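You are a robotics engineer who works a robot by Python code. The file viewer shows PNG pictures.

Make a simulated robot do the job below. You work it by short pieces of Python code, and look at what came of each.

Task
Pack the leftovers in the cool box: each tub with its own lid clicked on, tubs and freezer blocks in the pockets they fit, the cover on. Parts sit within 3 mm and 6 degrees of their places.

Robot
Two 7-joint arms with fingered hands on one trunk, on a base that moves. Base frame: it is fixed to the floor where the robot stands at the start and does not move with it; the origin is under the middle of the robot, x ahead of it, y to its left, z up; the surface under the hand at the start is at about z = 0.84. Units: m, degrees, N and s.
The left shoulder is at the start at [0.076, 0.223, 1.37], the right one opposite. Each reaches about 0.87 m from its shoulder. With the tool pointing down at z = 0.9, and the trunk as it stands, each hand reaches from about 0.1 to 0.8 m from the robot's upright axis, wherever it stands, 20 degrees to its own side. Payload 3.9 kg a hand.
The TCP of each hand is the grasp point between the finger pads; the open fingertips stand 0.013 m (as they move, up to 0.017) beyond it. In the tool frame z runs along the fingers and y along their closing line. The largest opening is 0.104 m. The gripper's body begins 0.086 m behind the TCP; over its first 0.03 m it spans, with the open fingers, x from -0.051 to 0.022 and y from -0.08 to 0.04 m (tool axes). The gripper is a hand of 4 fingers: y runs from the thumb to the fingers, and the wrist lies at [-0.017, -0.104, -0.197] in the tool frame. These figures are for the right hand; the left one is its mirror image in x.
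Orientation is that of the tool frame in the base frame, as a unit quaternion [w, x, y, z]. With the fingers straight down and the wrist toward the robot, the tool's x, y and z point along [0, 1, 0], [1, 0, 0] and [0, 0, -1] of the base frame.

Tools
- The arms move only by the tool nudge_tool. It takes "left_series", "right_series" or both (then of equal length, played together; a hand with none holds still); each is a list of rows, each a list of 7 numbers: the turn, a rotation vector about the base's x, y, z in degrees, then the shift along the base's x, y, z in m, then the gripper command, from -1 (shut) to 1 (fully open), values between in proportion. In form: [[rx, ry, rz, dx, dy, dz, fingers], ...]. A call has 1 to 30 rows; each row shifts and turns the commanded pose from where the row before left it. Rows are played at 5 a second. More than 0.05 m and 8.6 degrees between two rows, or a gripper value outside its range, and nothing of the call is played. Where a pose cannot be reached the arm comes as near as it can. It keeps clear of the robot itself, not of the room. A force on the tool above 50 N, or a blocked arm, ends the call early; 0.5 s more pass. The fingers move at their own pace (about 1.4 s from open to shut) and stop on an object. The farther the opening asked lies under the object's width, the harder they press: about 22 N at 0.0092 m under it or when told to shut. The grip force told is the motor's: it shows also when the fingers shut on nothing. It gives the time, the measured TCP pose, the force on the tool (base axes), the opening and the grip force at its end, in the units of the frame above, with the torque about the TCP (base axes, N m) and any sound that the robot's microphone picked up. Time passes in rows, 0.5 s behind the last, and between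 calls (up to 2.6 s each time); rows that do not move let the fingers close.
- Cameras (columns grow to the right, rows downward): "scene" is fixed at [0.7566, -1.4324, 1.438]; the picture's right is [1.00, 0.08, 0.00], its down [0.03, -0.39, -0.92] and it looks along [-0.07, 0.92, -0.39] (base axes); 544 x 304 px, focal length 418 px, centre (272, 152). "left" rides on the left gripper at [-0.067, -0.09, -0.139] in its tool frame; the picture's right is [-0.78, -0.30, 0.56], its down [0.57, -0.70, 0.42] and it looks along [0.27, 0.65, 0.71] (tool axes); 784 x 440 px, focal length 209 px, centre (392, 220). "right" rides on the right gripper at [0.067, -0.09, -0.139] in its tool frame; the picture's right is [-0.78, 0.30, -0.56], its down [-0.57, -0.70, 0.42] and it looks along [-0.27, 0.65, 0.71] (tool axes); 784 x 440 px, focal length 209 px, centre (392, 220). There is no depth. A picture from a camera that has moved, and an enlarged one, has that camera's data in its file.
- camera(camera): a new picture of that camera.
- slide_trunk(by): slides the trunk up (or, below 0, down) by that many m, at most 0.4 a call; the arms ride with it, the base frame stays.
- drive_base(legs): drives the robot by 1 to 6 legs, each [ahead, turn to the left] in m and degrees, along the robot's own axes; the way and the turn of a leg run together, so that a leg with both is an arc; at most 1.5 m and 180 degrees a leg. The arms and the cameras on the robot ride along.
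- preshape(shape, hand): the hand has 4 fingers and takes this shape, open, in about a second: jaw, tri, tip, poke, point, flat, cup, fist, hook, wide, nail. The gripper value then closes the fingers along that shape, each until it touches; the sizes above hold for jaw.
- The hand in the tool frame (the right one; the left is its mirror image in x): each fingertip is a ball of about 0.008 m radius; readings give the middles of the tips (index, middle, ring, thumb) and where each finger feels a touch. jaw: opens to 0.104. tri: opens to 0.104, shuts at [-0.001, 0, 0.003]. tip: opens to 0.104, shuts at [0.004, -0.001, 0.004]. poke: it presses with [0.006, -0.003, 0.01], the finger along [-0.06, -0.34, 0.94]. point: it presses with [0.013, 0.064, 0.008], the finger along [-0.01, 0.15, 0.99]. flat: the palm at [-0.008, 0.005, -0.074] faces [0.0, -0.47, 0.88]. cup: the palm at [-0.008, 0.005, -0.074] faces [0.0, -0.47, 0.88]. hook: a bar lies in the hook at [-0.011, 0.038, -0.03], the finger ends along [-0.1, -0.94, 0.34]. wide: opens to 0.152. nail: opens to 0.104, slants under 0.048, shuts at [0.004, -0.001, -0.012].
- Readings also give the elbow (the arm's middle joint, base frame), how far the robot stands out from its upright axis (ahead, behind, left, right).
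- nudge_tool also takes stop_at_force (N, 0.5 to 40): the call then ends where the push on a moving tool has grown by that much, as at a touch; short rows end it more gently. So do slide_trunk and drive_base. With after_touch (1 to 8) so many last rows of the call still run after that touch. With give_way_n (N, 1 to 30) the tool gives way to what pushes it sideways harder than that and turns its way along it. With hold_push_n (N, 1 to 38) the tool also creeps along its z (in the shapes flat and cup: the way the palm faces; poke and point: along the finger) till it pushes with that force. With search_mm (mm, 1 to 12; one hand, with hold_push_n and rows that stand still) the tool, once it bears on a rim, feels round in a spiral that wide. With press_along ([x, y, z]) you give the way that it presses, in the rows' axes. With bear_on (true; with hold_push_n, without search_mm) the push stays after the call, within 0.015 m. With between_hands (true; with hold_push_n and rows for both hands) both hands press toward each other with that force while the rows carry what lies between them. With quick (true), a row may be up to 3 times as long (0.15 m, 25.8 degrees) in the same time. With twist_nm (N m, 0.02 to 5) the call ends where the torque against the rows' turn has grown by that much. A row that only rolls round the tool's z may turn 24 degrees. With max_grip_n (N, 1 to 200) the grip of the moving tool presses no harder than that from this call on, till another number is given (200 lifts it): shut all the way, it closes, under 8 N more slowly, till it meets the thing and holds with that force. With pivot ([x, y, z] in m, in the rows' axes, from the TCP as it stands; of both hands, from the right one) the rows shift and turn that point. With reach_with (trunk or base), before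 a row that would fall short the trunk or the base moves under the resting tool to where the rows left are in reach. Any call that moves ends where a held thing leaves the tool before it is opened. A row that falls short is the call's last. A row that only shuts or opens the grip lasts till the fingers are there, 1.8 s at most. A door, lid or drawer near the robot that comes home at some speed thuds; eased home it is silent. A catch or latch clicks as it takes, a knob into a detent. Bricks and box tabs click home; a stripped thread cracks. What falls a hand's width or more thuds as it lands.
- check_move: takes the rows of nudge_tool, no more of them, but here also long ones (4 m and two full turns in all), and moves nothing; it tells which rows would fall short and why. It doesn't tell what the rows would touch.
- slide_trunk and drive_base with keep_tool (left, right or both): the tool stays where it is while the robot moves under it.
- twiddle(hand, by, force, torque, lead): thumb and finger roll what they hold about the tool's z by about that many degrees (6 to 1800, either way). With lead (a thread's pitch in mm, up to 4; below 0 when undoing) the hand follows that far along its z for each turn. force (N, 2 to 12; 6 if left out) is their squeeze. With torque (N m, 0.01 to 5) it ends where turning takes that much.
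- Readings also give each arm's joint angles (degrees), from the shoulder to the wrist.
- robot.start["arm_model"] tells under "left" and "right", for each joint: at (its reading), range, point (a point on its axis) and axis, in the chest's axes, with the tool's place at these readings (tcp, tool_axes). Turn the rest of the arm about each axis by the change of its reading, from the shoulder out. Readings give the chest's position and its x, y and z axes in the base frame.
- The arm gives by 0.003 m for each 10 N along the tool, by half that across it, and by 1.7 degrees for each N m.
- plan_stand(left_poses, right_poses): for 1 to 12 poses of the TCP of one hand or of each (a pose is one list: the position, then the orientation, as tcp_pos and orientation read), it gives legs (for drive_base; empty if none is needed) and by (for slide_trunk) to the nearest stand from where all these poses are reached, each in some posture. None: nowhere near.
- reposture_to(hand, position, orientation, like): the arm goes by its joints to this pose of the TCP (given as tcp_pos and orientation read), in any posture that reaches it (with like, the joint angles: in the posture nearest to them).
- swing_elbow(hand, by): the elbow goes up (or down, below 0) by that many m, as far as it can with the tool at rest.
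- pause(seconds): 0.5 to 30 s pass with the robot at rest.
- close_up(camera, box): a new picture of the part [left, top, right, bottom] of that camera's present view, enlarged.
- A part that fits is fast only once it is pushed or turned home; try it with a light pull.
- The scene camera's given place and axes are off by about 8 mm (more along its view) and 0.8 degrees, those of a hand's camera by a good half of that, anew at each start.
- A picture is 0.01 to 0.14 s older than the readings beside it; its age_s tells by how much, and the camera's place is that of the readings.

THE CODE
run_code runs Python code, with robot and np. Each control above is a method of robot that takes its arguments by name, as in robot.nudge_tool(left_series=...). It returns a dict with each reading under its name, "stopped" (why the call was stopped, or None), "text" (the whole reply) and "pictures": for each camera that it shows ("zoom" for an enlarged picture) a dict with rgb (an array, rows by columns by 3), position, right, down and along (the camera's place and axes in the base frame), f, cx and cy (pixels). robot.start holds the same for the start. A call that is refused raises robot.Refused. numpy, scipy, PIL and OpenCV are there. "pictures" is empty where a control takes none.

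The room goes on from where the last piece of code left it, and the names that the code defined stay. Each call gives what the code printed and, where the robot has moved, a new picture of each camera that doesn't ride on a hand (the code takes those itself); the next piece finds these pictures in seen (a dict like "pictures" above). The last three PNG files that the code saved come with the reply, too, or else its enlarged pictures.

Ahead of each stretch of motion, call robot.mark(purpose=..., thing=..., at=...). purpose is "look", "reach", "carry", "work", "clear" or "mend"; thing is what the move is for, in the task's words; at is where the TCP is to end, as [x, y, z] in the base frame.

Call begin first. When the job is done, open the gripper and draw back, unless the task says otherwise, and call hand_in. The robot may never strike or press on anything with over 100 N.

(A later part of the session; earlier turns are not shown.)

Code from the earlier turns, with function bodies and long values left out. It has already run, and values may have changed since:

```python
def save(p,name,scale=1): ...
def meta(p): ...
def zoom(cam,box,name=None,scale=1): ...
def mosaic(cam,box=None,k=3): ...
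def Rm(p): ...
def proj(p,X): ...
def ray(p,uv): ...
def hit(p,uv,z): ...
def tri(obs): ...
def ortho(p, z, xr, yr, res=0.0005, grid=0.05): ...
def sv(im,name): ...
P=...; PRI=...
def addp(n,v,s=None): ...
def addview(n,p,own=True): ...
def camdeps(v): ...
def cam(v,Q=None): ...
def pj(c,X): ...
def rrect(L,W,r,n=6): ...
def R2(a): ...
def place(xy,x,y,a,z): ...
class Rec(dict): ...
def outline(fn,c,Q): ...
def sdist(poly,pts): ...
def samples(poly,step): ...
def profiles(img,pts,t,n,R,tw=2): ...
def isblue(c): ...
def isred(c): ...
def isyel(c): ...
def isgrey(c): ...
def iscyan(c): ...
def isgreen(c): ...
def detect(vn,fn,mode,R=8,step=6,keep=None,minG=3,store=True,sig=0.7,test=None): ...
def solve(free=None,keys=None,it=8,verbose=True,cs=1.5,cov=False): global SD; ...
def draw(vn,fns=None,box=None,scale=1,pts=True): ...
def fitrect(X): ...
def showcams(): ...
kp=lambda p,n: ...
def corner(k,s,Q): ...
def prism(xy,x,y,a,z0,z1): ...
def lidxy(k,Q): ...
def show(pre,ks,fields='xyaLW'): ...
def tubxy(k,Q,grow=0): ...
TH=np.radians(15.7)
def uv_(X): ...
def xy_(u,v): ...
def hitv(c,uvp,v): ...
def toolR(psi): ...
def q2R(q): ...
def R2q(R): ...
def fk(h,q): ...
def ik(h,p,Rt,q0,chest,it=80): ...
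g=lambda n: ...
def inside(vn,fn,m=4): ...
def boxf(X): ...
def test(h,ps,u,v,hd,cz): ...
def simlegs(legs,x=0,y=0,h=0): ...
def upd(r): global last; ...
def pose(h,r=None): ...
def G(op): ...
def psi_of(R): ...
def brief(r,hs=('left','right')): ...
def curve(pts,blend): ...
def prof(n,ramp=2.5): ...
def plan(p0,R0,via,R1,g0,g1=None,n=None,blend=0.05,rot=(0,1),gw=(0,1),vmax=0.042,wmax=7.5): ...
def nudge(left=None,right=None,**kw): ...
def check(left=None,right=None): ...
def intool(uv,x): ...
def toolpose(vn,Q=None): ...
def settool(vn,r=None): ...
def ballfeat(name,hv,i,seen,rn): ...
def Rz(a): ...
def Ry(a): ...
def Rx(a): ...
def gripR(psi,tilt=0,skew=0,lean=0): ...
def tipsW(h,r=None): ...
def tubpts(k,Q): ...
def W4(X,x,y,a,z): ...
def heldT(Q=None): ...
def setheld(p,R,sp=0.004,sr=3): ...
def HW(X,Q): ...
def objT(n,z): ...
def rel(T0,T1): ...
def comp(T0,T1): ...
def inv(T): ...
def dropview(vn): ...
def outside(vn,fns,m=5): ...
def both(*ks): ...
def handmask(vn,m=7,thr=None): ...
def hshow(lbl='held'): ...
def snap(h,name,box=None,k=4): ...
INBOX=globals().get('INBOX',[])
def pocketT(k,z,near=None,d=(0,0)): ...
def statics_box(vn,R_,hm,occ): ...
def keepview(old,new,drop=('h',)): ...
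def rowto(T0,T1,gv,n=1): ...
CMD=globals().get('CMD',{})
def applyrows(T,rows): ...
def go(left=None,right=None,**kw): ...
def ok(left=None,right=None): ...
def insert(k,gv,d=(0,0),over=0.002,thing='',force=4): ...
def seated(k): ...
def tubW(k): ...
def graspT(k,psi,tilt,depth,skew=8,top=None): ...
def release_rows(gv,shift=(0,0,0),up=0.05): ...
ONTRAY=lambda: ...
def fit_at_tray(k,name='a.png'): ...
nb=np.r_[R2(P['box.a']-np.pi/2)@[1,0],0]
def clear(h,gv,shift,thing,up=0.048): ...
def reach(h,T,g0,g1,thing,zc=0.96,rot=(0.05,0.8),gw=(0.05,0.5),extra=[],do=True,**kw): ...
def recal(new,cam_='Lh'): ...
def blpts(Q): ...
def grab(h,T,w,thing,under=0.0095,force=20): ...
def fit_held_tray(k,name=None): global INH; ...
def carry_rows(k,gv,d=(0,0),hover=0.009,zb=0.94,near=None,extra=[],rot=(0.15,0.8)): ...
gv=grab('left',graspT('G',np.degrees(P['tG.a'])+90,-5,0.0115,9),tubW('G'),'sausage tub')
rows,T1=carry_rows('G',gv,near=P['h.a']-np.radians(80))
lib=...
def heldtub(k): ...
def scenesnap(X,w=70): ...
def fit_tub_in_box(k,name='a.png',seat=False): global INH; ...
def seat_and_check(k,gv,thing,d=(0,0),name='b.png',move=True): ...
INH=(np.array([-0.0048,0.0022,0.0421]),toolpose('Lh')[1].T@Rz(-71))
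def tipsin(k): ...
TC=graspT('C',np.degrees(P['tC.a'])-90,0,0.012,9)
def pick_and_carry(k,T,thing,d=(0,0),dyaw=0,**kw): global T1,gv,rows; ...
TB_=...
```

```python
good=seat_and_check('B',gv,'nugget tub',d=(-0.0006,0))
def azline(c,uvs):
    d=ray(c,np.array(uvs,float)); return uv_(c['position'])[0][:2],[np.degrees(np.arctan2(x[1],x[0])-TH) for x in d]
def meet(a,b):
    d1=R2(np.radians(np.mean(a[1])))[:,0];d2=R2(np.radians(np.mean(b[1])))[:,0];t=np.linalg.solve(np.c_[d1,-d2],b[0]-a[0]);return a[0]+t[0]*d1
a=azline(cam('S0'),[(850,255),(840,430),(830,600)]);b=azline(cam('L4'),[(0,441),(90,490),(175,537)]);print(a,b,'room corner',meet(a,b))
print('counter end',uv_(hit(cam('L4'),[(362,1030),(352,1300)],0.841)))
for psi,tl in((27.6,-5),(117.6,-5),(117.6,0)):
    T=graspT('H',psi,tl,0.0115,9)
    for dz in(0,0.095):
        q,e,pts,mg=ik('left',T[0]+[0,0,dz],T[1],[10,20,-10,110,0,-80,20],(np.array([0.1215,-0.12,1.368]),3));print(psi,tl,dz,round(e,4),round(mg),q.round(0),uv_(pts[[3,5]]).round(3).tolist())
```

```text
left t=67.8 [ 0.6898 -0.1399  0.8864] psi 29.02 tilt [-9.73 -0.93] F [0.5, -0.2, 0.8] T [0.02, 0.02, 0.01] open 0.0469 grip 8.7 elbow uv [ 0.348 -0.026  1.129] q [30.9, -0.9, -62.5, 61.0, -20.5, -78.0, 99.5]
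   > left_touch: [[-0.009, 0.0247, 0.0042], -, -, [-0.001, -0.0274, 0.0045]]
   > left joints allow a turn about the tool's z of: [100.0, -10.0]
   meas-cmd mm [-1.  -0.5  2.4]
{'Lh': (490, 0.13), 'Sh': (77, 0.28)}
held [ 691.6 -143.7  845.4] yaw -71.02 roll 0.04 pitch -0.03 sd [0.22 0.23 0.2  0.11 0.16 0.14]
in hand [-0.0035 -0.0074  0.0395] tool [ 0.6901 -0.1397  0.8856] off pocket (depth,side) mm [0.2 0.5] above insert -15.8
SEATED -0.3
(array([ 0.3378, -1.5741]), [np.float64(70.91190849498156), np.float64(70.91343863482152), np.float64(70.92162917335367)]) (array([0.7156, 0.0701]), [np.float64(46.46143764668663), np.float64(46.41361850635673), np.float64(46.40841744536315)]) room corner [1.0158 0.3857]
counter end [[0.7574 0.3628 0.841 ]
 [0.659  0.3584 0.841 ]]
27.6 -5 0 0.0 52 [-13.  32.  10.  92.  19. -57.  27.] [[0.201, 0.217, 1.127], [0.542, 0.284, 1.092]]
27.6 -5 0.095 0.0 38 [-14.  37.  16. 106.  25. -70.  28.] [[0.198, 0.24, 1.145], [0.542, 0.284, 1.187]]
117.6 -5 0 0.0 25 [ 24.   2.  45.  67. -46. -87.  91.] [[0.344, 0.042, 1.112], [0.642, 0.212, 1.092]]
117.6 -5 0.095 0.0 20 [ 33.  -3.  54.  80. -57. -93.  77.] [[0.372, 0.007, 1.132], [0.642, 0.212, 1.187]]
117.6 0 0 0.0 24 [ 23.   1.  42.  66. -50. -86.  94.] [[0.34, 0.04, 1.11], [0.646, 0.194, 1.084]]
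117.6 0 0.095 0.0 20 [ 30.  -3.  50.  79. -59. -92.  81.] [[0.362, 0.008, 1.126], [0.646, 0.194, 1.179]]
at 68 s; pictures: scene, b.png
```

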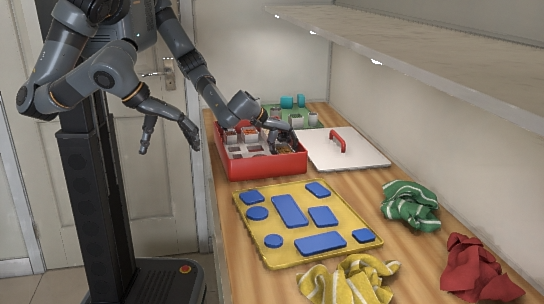

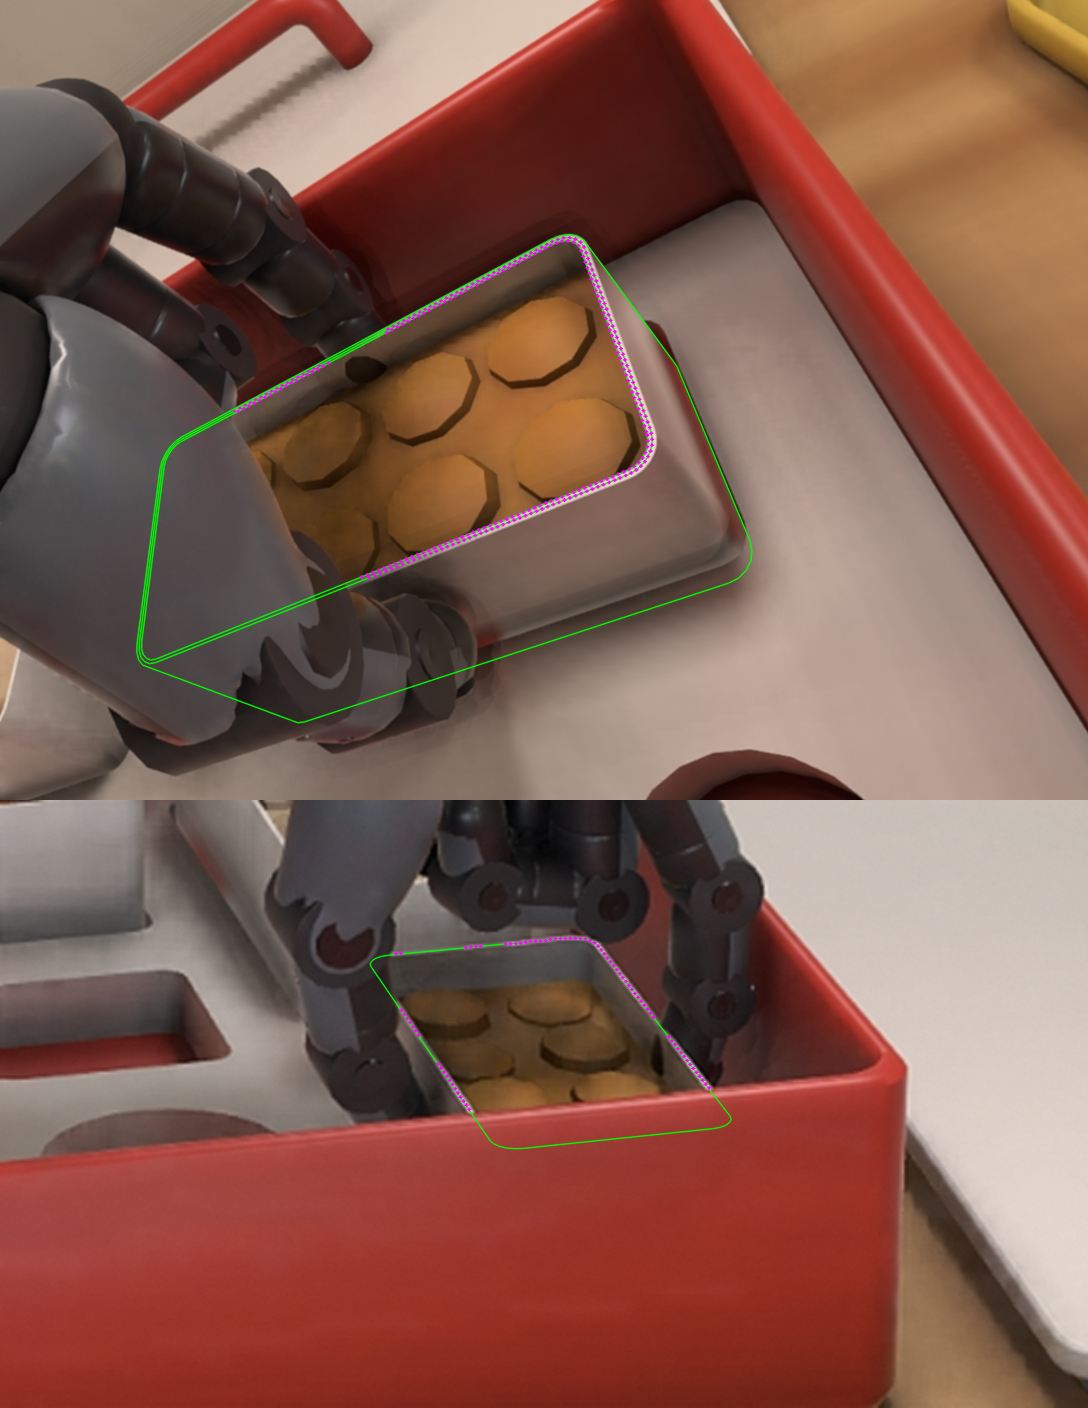

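```python
r=clear('left',G(0.055),-0.0013*nb,'nugget tub')
TH_=graspT('H',np.degrees(P['tH.a']),-5,0.0115,9)
T0=CMD['left'];mid=np.r_[TH_[0][:2]+[0.012,-0.06],0.945]
rows=plan(*T0,[[T0[0][0]-0.01,T0[0][1]+0.03,0.955],[0.55,0.3,0.955],mid],TH_[1],G(0.055),G(0.054),blend=0.04,rot=(0.1,0.9))
rows[:,6]=G(0.055)
if ok(rows):
    robot.mark(purpose='reach',thing='olive tub',at=TH_[0].tolist());r=go(rows)
    zoom('scene',[120,20,320,132],'c.png',2)
```

```text
left t=69.7 [ 0.6901 -0.1389  0.9316] psi 29.02 tilt [-9.64 -0.99] F [-0.2, 0.4, -0.2] T [0.01, -0.04, -0.02] open 0.0564 grip 0.0 elbow uv [ 0.354 -0.015  1.127] q [31.2, 1.4, -60.7, 70.6, -19.2, -84.5, 94.8]
   > left joints allow a turn about the tool's z of: [170.0, -20.0]
   meas-cmd mm [ 0.5  0.9 -0.4]
every row is in reach
left fingertips at the last pose, as now bent (base frame): [[0.568, 0.413, 0.937], [0.529, 0.41, 0.993], [0.517, 0.424, 1.003], [0.505, 0.379, 0.944]]
left t=73.4 [0.534  0.4029 0.9455] psi 36.66 tilt [5.02 1.07] F [-0.5, 0.3, 0.2] T [0.02, -0.01, 0.03] open 0.0558 grip 0.0 elbow uv [0.209 0.313 1.239] q [-19.9, 63.1, -9.1, 108.9, 25.8, -55.3, 62.7]
   > left joints allow a turn about the tool's z of: [40.0, -120.0]
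   meas-cmd mm [-1.6  1.8  0.5]
at 73 s; pictures: scene, c.png
```

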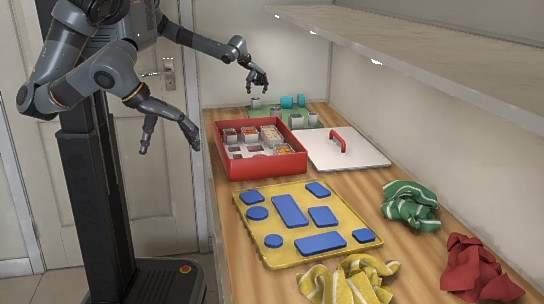

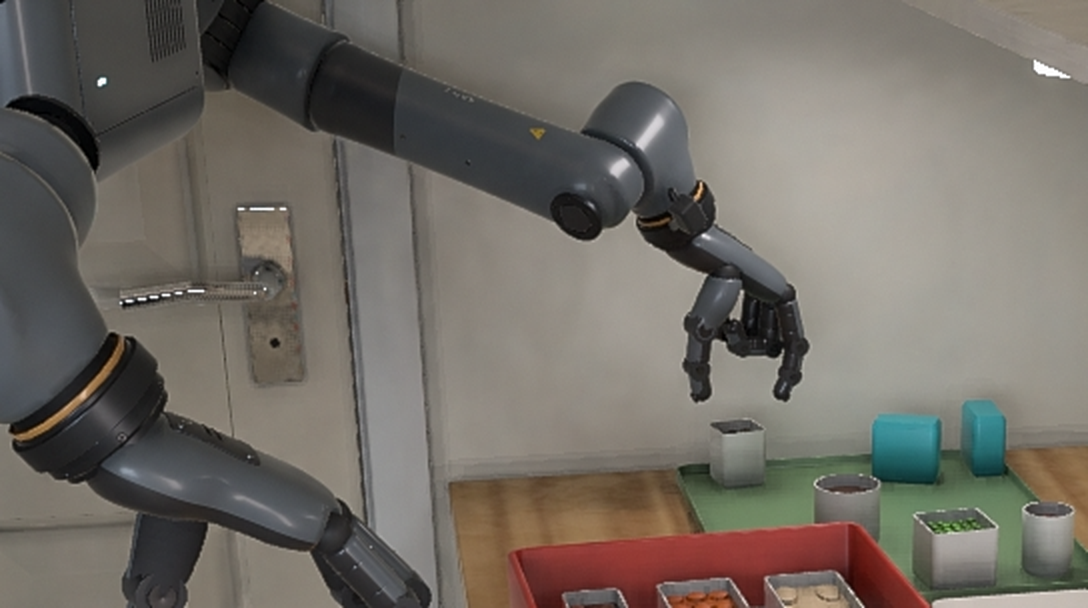

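```python
print(last['stands out'])
robot.mark(purpose='reach',thing='olive tub',at=TH_[0].tolist())
r=upd(robot.swing_elbow(hand='left',by=-0.11));brief(r,['left']);print(r['stands out'],((pose('left')[0]-CMD['left'][0])*1000).round(1))
```

```text
[0.499, 0.24, 0.562, 0.526]
left t=74.9 [0.5328 0.4021 0.9442] psi 36.66 tilt [5.02 1.07] F [-0.1, -0.5, 0.0] T [0.0, 0.0, 0.01] open 0.0558 grip 0.1 elbow uv [0.187 0.223 1.133] q [-15.5, 34.0, 6.7, 107.3, 16.0, -67.4, 36.5]
[0.499, 0.24, 0.562, 0.526] [-2.8  1.  -0.8]
at 75 s; pictures: scene
```

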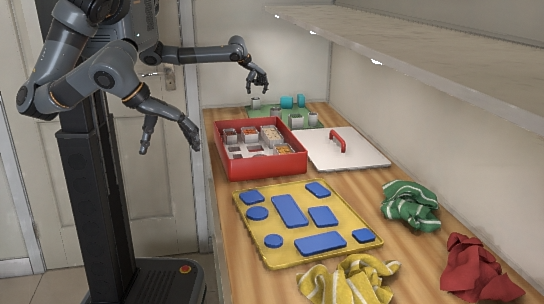

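```python
fit_at_tray('H',None);CMD['left']=toolpose('Lh')
T0=CMD['left'];rows=plan(*T0,[[TH_[0][0],TH_[0][1],0.922],TH_[0]],TH_[1],G(0.055),blend=0.025,n=6)
r=go(rows);fit_at_tray('H');tipsin('H');zoom('scene',[215,65,306,116],'c.png',2);
```

```text
{'Lh': (121, 0.12)}
tool [0.5339 0.4027 0.9441] - cmd [-1.7  1.5 -0.9] sd [np.float64(0.34), np.float64(0.31), np.float64(0.16)]
left t=76.4 [0.5241 0.4588 0.8855] psi 36.65 tilt [4.77 0.81] F [-0.1, -0.2, 0.2] T [0.01, 0.04, 0.01] open 0.0558 grip 0.1 elbow uv [0.201 0.225 1.135] q [-13.3, 34.9, 7.8, 92.1, 20.0, -55.1, 30.2]
   > left joints allow a turn about the tool's z of: [110.0, -140.0]
   meas-cmd mm [ 0.5 -2.3 -1.5]
{'Lh': (34, 0.08)}
tool [0.5244 0.46   0.8862] - cmd [ 0.8 -1.1 -0.8] sd [np.float64(0.3), np.float64(0.32), np.float64(0.25)]
tips in tub [[35.0, -1.4, 34.0], [-35.2, -2.3, 40.7]]
at 76 s; pictures: scene, a.png, c.png
```

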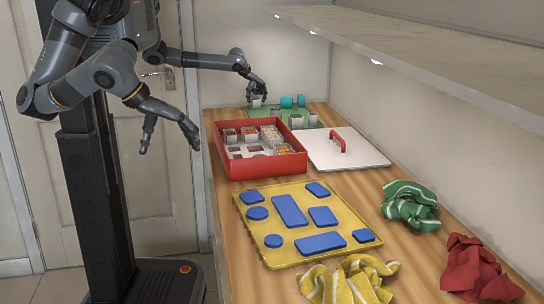

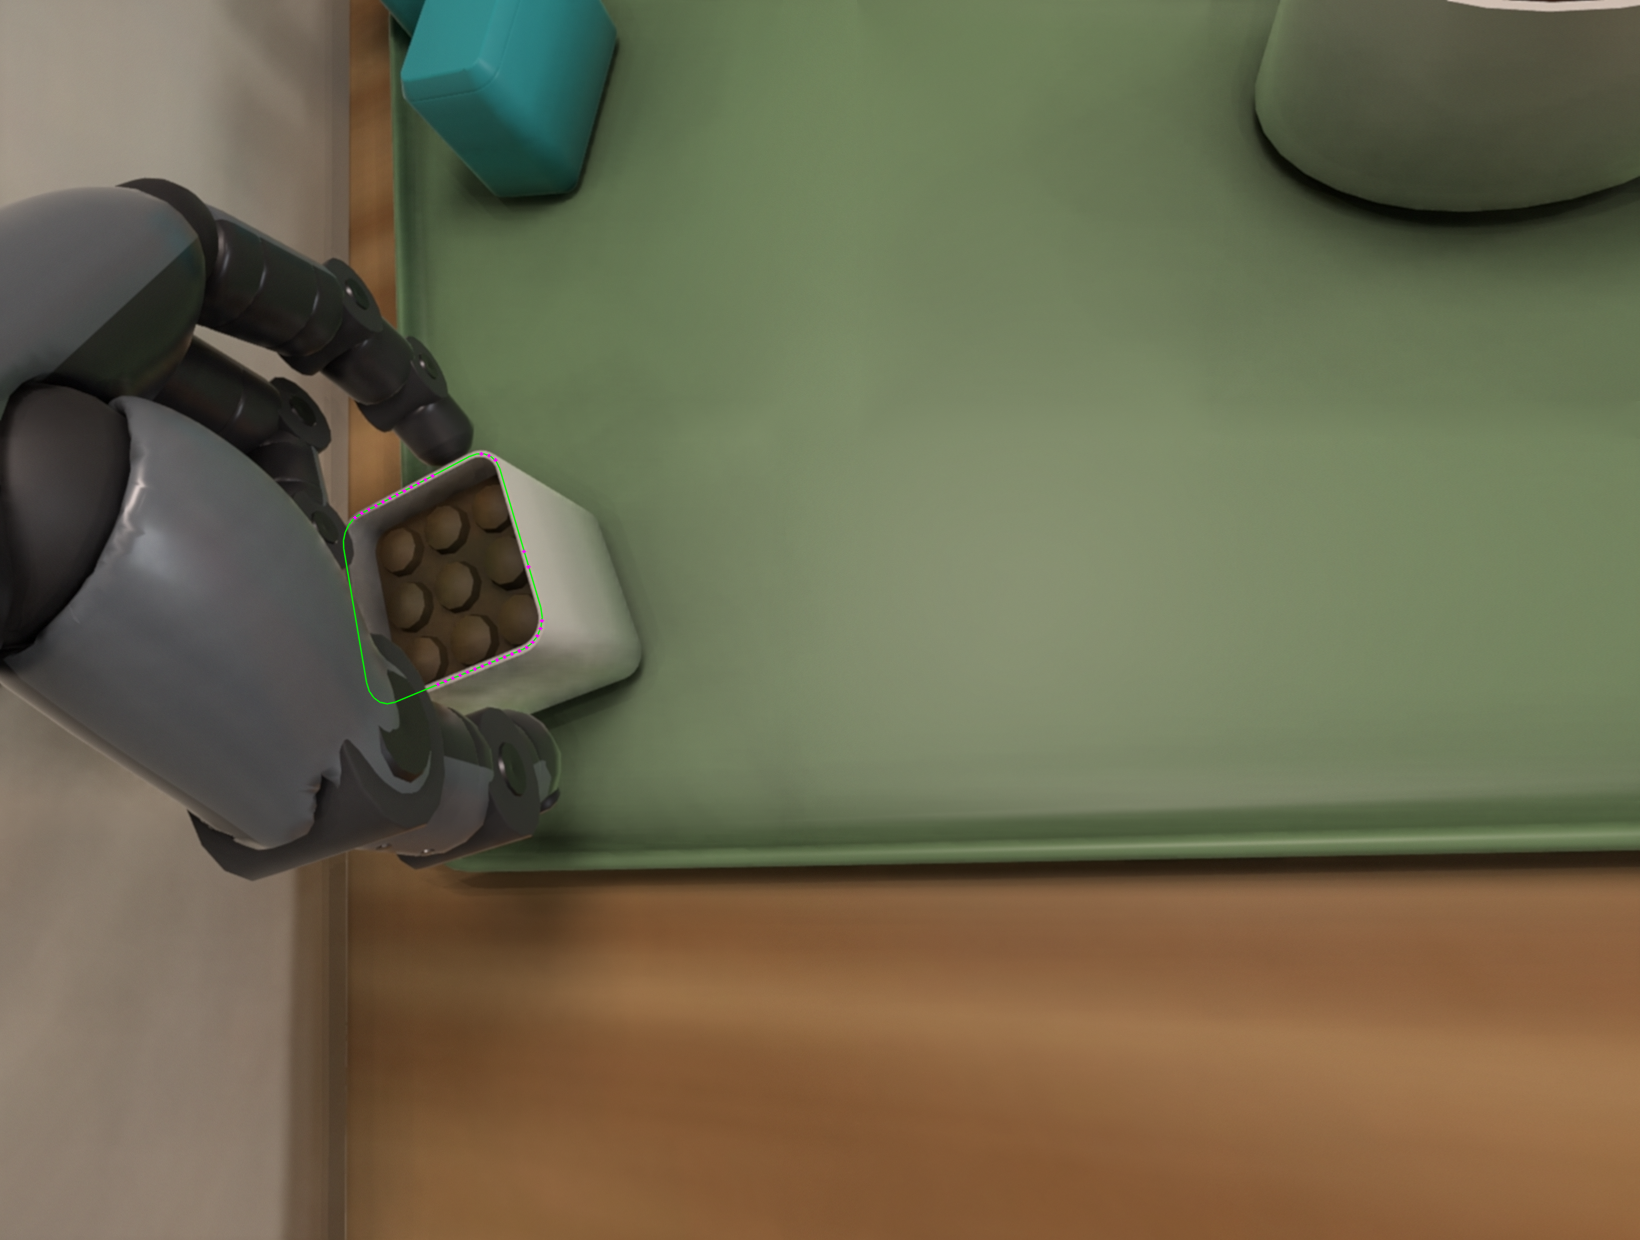

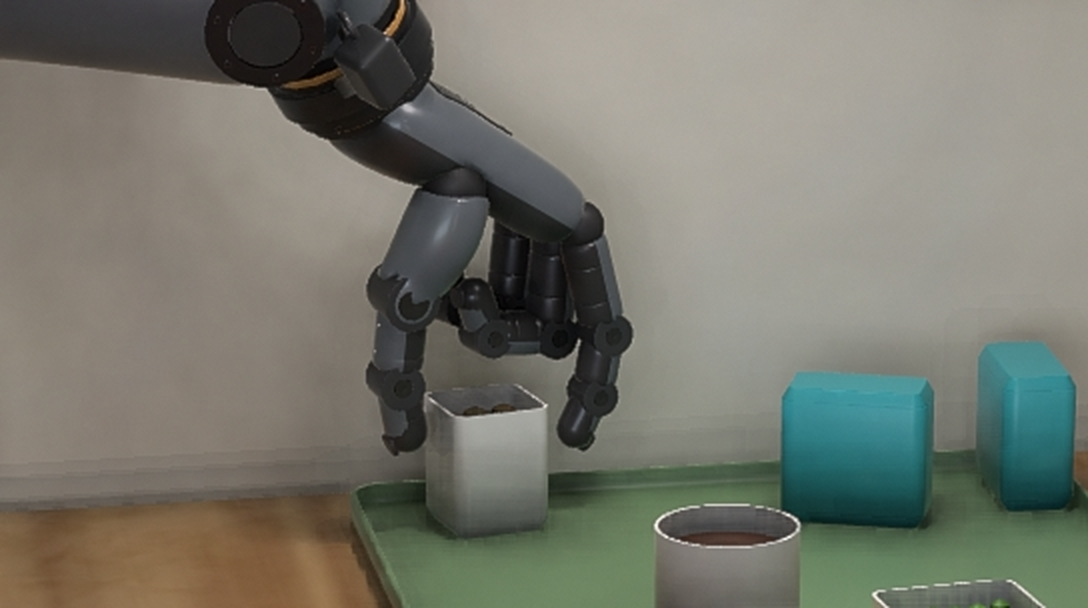

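```python
pick_and_carry('H',TH_,'olive tub',dyaw=-8,hover=0.011)
```

```text
correction mm [-0.8  1.1  0.8]
left t=78.3 [0.5234 0.4597 0.8873] psi 36.65 tilt [4.82 0.91] F [0.5, 0.0, 0.5] T [0.02, -0.03, 0.0] open 0.0351 grip 11.5 elbow uv [0.199 0.228 1.134] q [-13.6, 35.0, 8.0, 92.4, 20.2, -55.2, 30.1]
   > left_mean force: [-0.15, -0.26, 0.28]
   > left_touch: [[-0.0082, 0.0186, 0.0044], -, -, [-0.0004, -0.0196, 0.0031]]
   > right_mean force: [0.58, -0.14, -0.04]
   > left joints allow a turn about the tool's z of: [110.0, -140.0]
   meas-cmd mm [ 0.6 -2.5 -0.5]
Traceback (most recent call last):
  File "code48", line 2, in <module>
    pick_and_carry('H',TH_,'olive tub',dyaw=-8,hover=0.011)
    ~~~~~~~~~~~~~~^^^^^^^^^^^^^^^^^^^^^^^^^^^^^^^^^^^^^^^^^
  File "code41", line 5, in pick_and_carry
    fit_held_tray(k)
    ~~~~~~~~~~~~~^^^
  File "code36", line 29, in fit_held_tray
    solve(free=lambda k:k.startswith('Lh'),cs=R_/2.5,verbose=False)
    ~~~~~^^^^^^^^^^^^^^^^^^^^^^^^^^^^^^^^^^^^^^^^^^^^^^^^^^^^^^^^^^
ValueError: zero-size array to reduction operation maximum which has no identity
at 78 s; pictures: scene, 421_zoom.png, 422_zoom.png, 423_zoom.png
```

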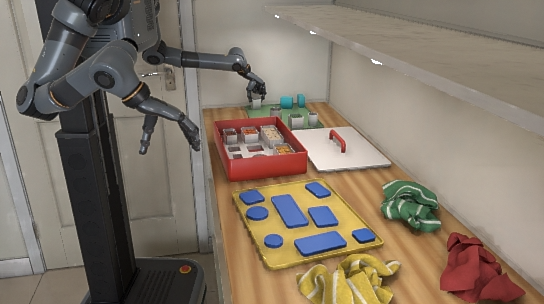

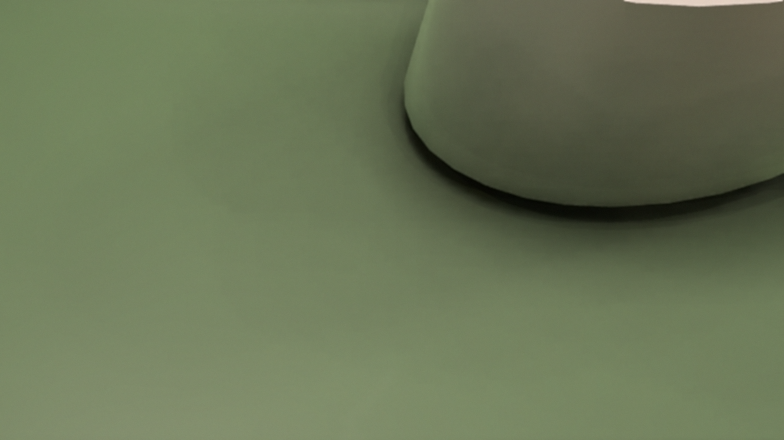

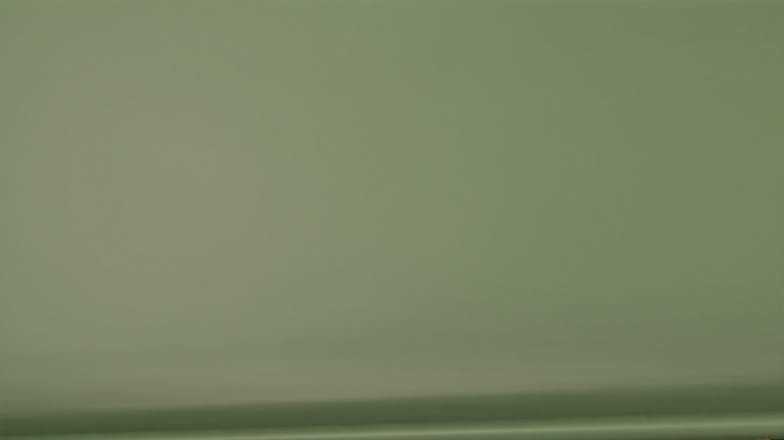

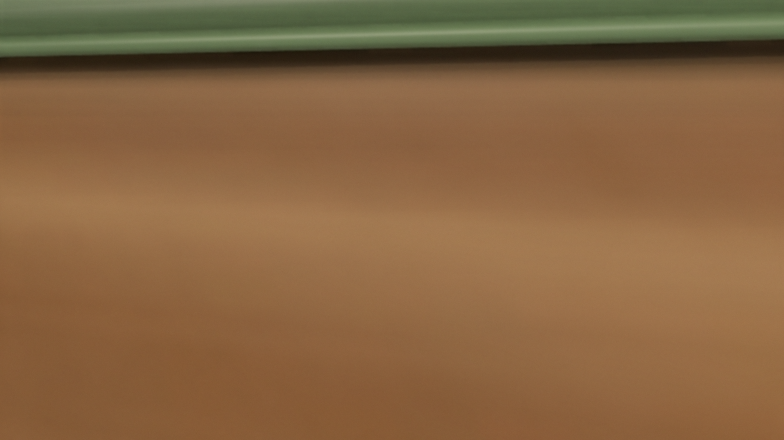

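```python
lib=lib.replace("    for _ in range(it):\n","    if not names: return\n    for _ in range(it):\n");exec(lib)
def fit_held_tray(k,name=None):
    global INH
    snap('left','Lh',[280,120,690,430]); hm=handmask('Lh')
    heldtub(k) if k not in 'IJ' else heldblock()
    setheld(*objT('t'+k,P['gtray.z']),0.002,2); PRI['h.z']=(P['h.z'],0.0005);PRI['h.r1']=(0,0.01);PRI['h.r2']=(0,0.01)
    for R_ in(14,4):
        for j in ONTRAY():
            if j!=k: detect('Lh','t'+j,'rim',R=R_,step=8,keep=hm)
        for j in 'IJ':
            if j!=k and j not in INBOX: detect('Lh','s'+j,'cyan',R=R_,step=8,keep=hm,sig=1.2)
        solve(free=lambda k:k.startswith('Lh'),cs=R_/2.5,verbose=False)
    if k in 'EF': PRI['h.a']=(P['h.a'],0)
    for R_ in(16,6,3):
        if k in 'IJ': detect('Lh','hs','cyan',R=R_,step=6,keep=hm,sig=1.0,minG=2)
        else:
            detect('Lh','hr','rim',R=R_,step=6,keep=hm);detect('Lh','hi','up',R=R_,step=6,keep=hm,sig=1)
            if R_<10: detect('Lh','hs','any',R=R_,step=6,keep=hm,sig=1.2)
        solve(free=lambda k:k.startswith(('Lh','h.')),cs=R_/2.5,verbose=R_==3)
    hshow();INH=rel(toolpose('Lh'),heldT());print('in hand',INH[0])
    if name: sv(draw('Lh'),name)
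fit_held_tray('H','b.png')
rows,T1=carry_rows('H',gv,near=P['h.a']-np.radians(8),hover=0.011);print(len(rows),T1[0],psi_of(T1[1]))
if abs(P['h.r1'])<0.03 and abs(P['h.r2'])<0.03 and ok(rows):
    robot.mark(purpose='carry',thing='olive tub',at=T1[0].tolist());go(rows);fit_tub_in_box('H')
```

```text
{'Lh': (266, 0.15)}
held [525.5 458.6 845.2] yaw 24.47 roll 0.14 pitch 0.33 sd [0.29 0.38 0.34 0.19 0.16 0.16]
in hand [-0.0038  0.0036  0.0416]
21 [ 0.508  -0.072   0.9141] 31.172462520986176
every row is in reach
left fingertips at the last pose, as now bent (base frame): [[0.534, -0.069, 0.908], [0.505, -0.064, 0.967], [0.492, -0.049, 0.976], [0.486, -0.086, 0.914]]
left t=83.0 [ 0.5078 -0.0732  0.9137] psi 31.05 tilt [4.6  0.69] F [0.1, -0.6, -0.7] T [0.03, 0.0, 0.0] open 0.0347 grip 10.4 elbow uv [0.213 0.084 1.079] q [-1.8, 11.2, -57.1, 106.3, -27.8, -93.2, 82.7]
   > left_touch: [[-0.0077, 0.0203, 0.0048], -, -, [-0.0011, -0.0197, 0.0038]]
   > left joints allow a turn about the tool's z of: [300.0, -30.0]
   meas-cmd mm [-0.2 -1.2 -0.4]
{'Lh': (743, 0.28), 'Sh': (52, 0.52)}
held [510.1 -76.3 871.2] yaw 20.44 roll -0.07 pitch 1.00 sd [0.13 0.11 0.1  0.18 0.13 0.13]
in hand [-0.0044  0.0033  0.0425] tool [ 0.5083 -0.0729  0.9139] off pocket (depth,side) mm [-0.4 -1.5] above insert 10.0
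at 83 s; pictures: scene, b.png, a.png
```

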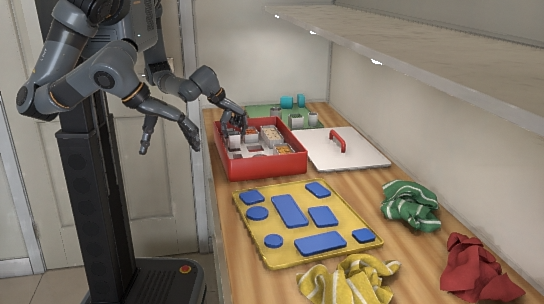

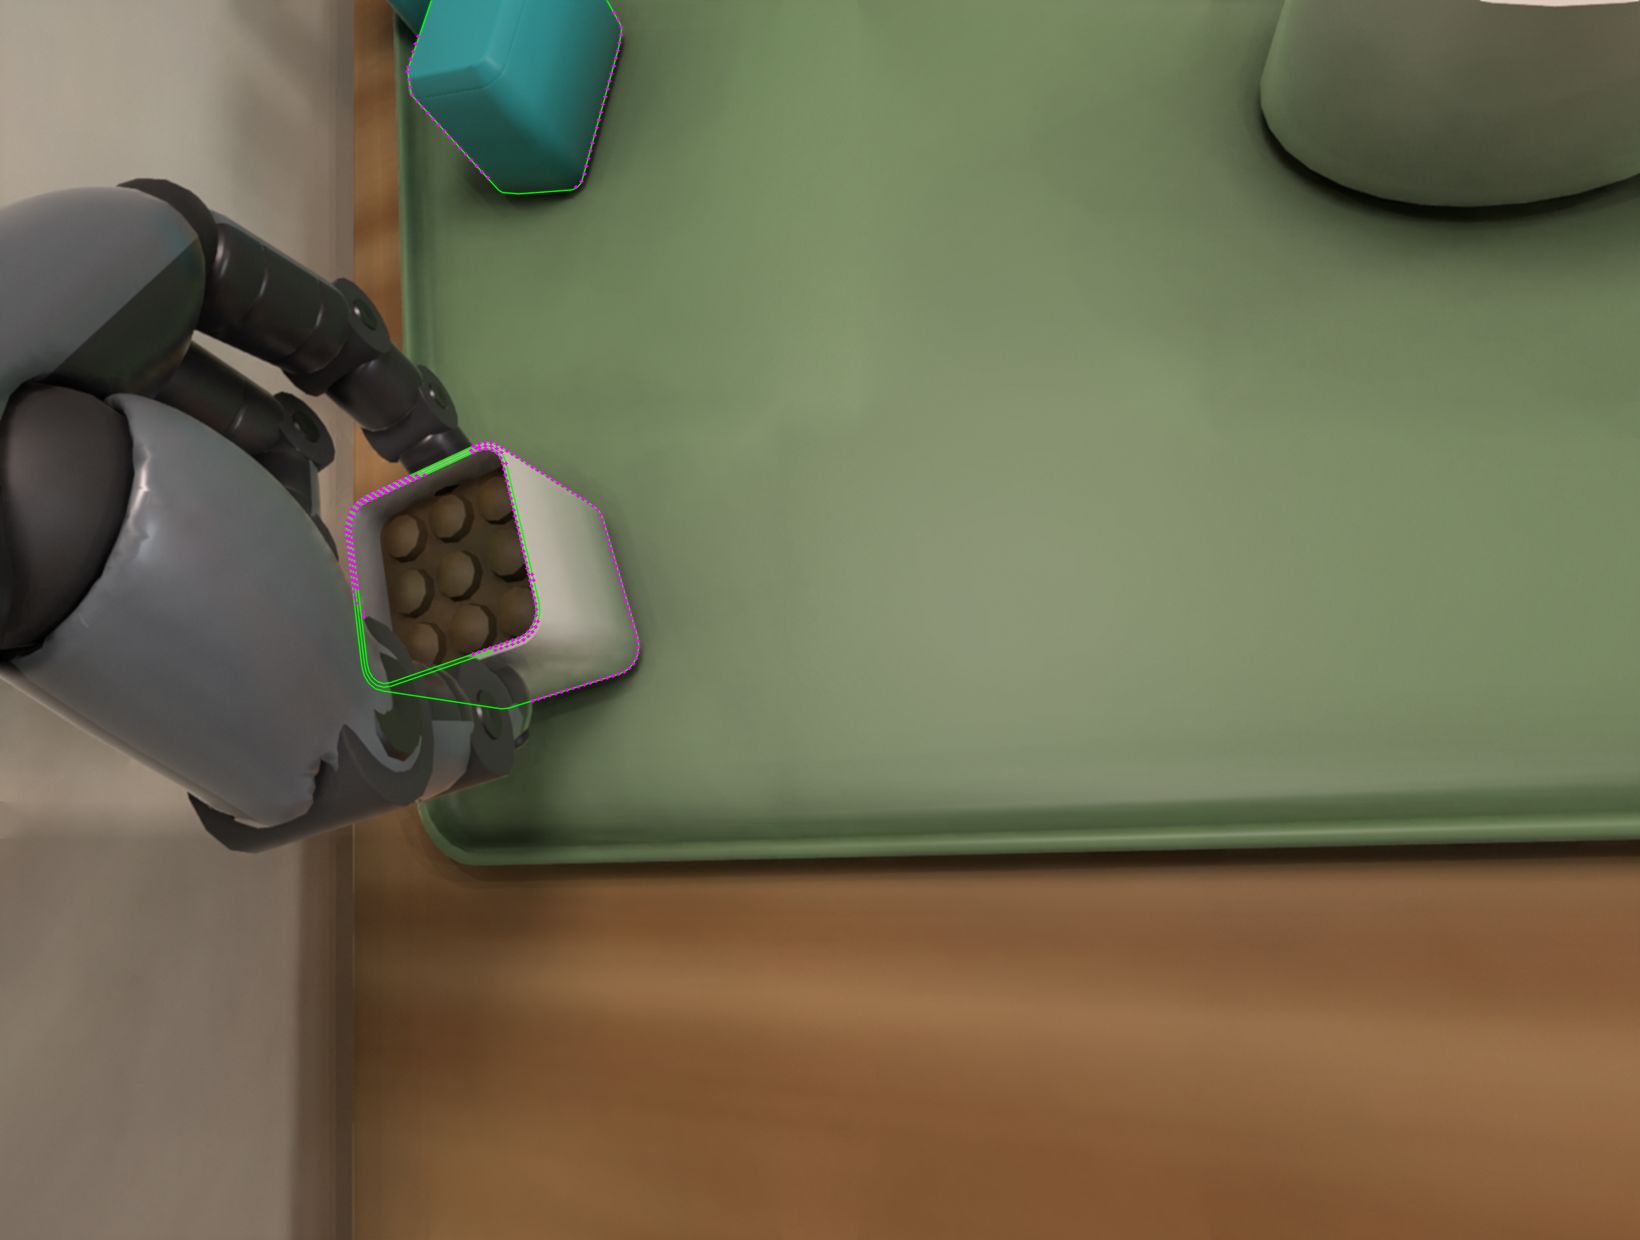

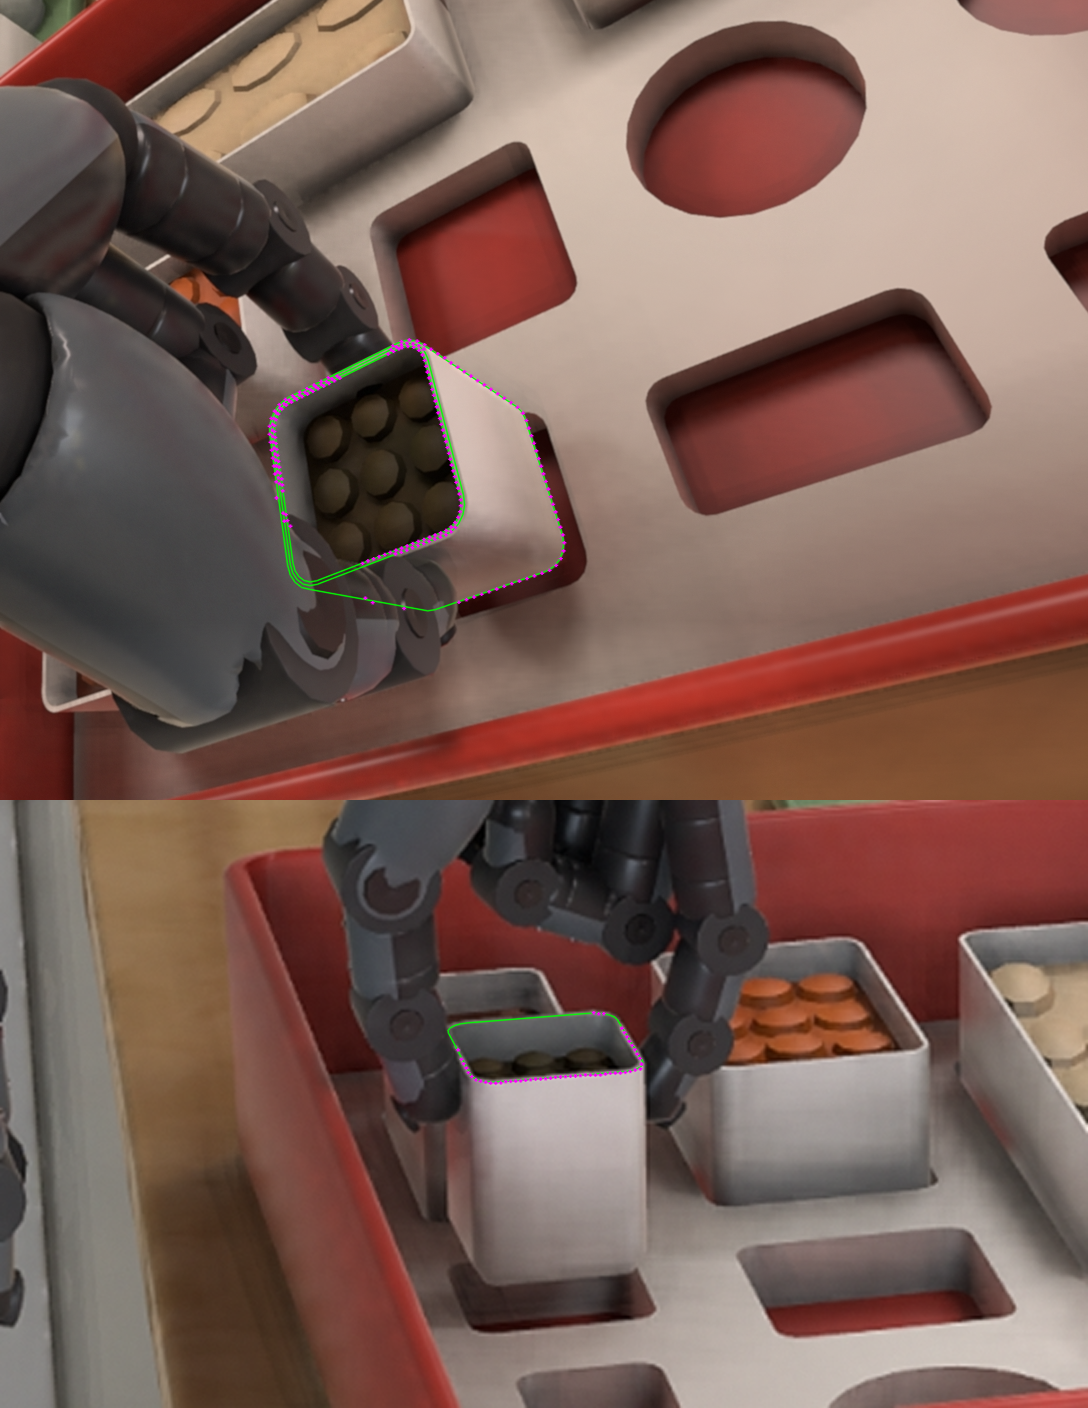

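```python
if seat_and_check('H',gv,'olive tub'):
    r=clear('left',G(0.044),0.0005*nb,'olive tub')
    TD=graspT('D',np.degrees(P['tD.a']),0,0.012,7)
    r=reach('left',TD,G(0.044),G(0.068),'pea tub',zc=0.955)
    if r: fit_at_tray('D');tipsin('D')
```

```text
left t=84.6 [ 0.5073 -0.0723  0.8863] psi 29.70 tilt [3.57 0.44] F [0.5, 0.9, 0.7] T [0.03, -0.02, 0.02] open 0.0342 grip 8.8 elbow uv [0.214 0.087 1.08 ] q [-2.4, 12.3, -57.9, 102.7, -28.8, -88.3, 84.7]
   > left_touch: [[-0.0084, 0.0192, 0.0051], -, -, [-0.001, -0.0204, 0.0032]]
   > left joints allow a turn about the tool's z of: [300.0, -40.0]
   meas-cmd mm [ 0.  -1.6 -0.2]
{'Lh': (590, 0.23), 'Sh': (47, 0.38)}
held [510.3 -75.2 845.3] yaw 19.36 roll 0.01 pitch -0.70 sd [0.24 0.18 0.12 0.17 0.2  0.23]
in hand [-0.0044  0.0032  0.0423] tool [ 0.5079 -0.0719  0.8878] off pocket (depth,side) mm [ 0.1 -0.6] above insert -15.9
SEATED -0.4
left t=86.9 [ 0.5096 -0.0706  0.9347] psi 29.70 tilt [3.51 0.34] F [0.5, 1.0, -0.3] T [-0.02, -0.01, -0.01] open 0.0436 grip 0.0 elbow uv [0.219 0.084 1.079] q [-1.5, 11.9, -57.4, 109.7, -28.3, -95.0, 80.8]
   > left joints allow a turn about the tool's z of: [300.0, -30.0]
   meas-cmd mm [ 1.8 -0.1  0.2]
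every row is in reach
left fingertips at the last pose, as now bent (base frame): [[0.75, 0.223, 0.883], [0.711, 0.225, 0.933], [0.699, 0.241, 0.941], [0.692, 0.204, 0.884]]
left t=90.0 [0.7191 0.2164 0.8843] psi 28.09 tilt [0.12 0.2 ] F [-0.4, -0.5, -0.3] T [0.03, 0.0, 0.0] open 0.0687 grip 0.2 elbow uv [0.328 0.144 1.124] q [14.9, 27.6, -26.6, 79.5, 0.4, -59.1, 58.1]
   > left joints allow a turn about the tool's z of: [110.0, -90.0]
   meas-cmd mm [ 0.5 -2.7 -2.3]
{'Lh': (98, 0.1)}
tool [0.7196 0.2171 0.8846] - cmd [ 1. -2. -2.] sd [np.float64(0.3), np.float64(0.12), np.float64(0.11)]
tips in tub [[42.8, -4.3, 36.0], [-41.1, -3.3, 36.1]]
at 90 s; pictures: scene, b.png, a.png
```

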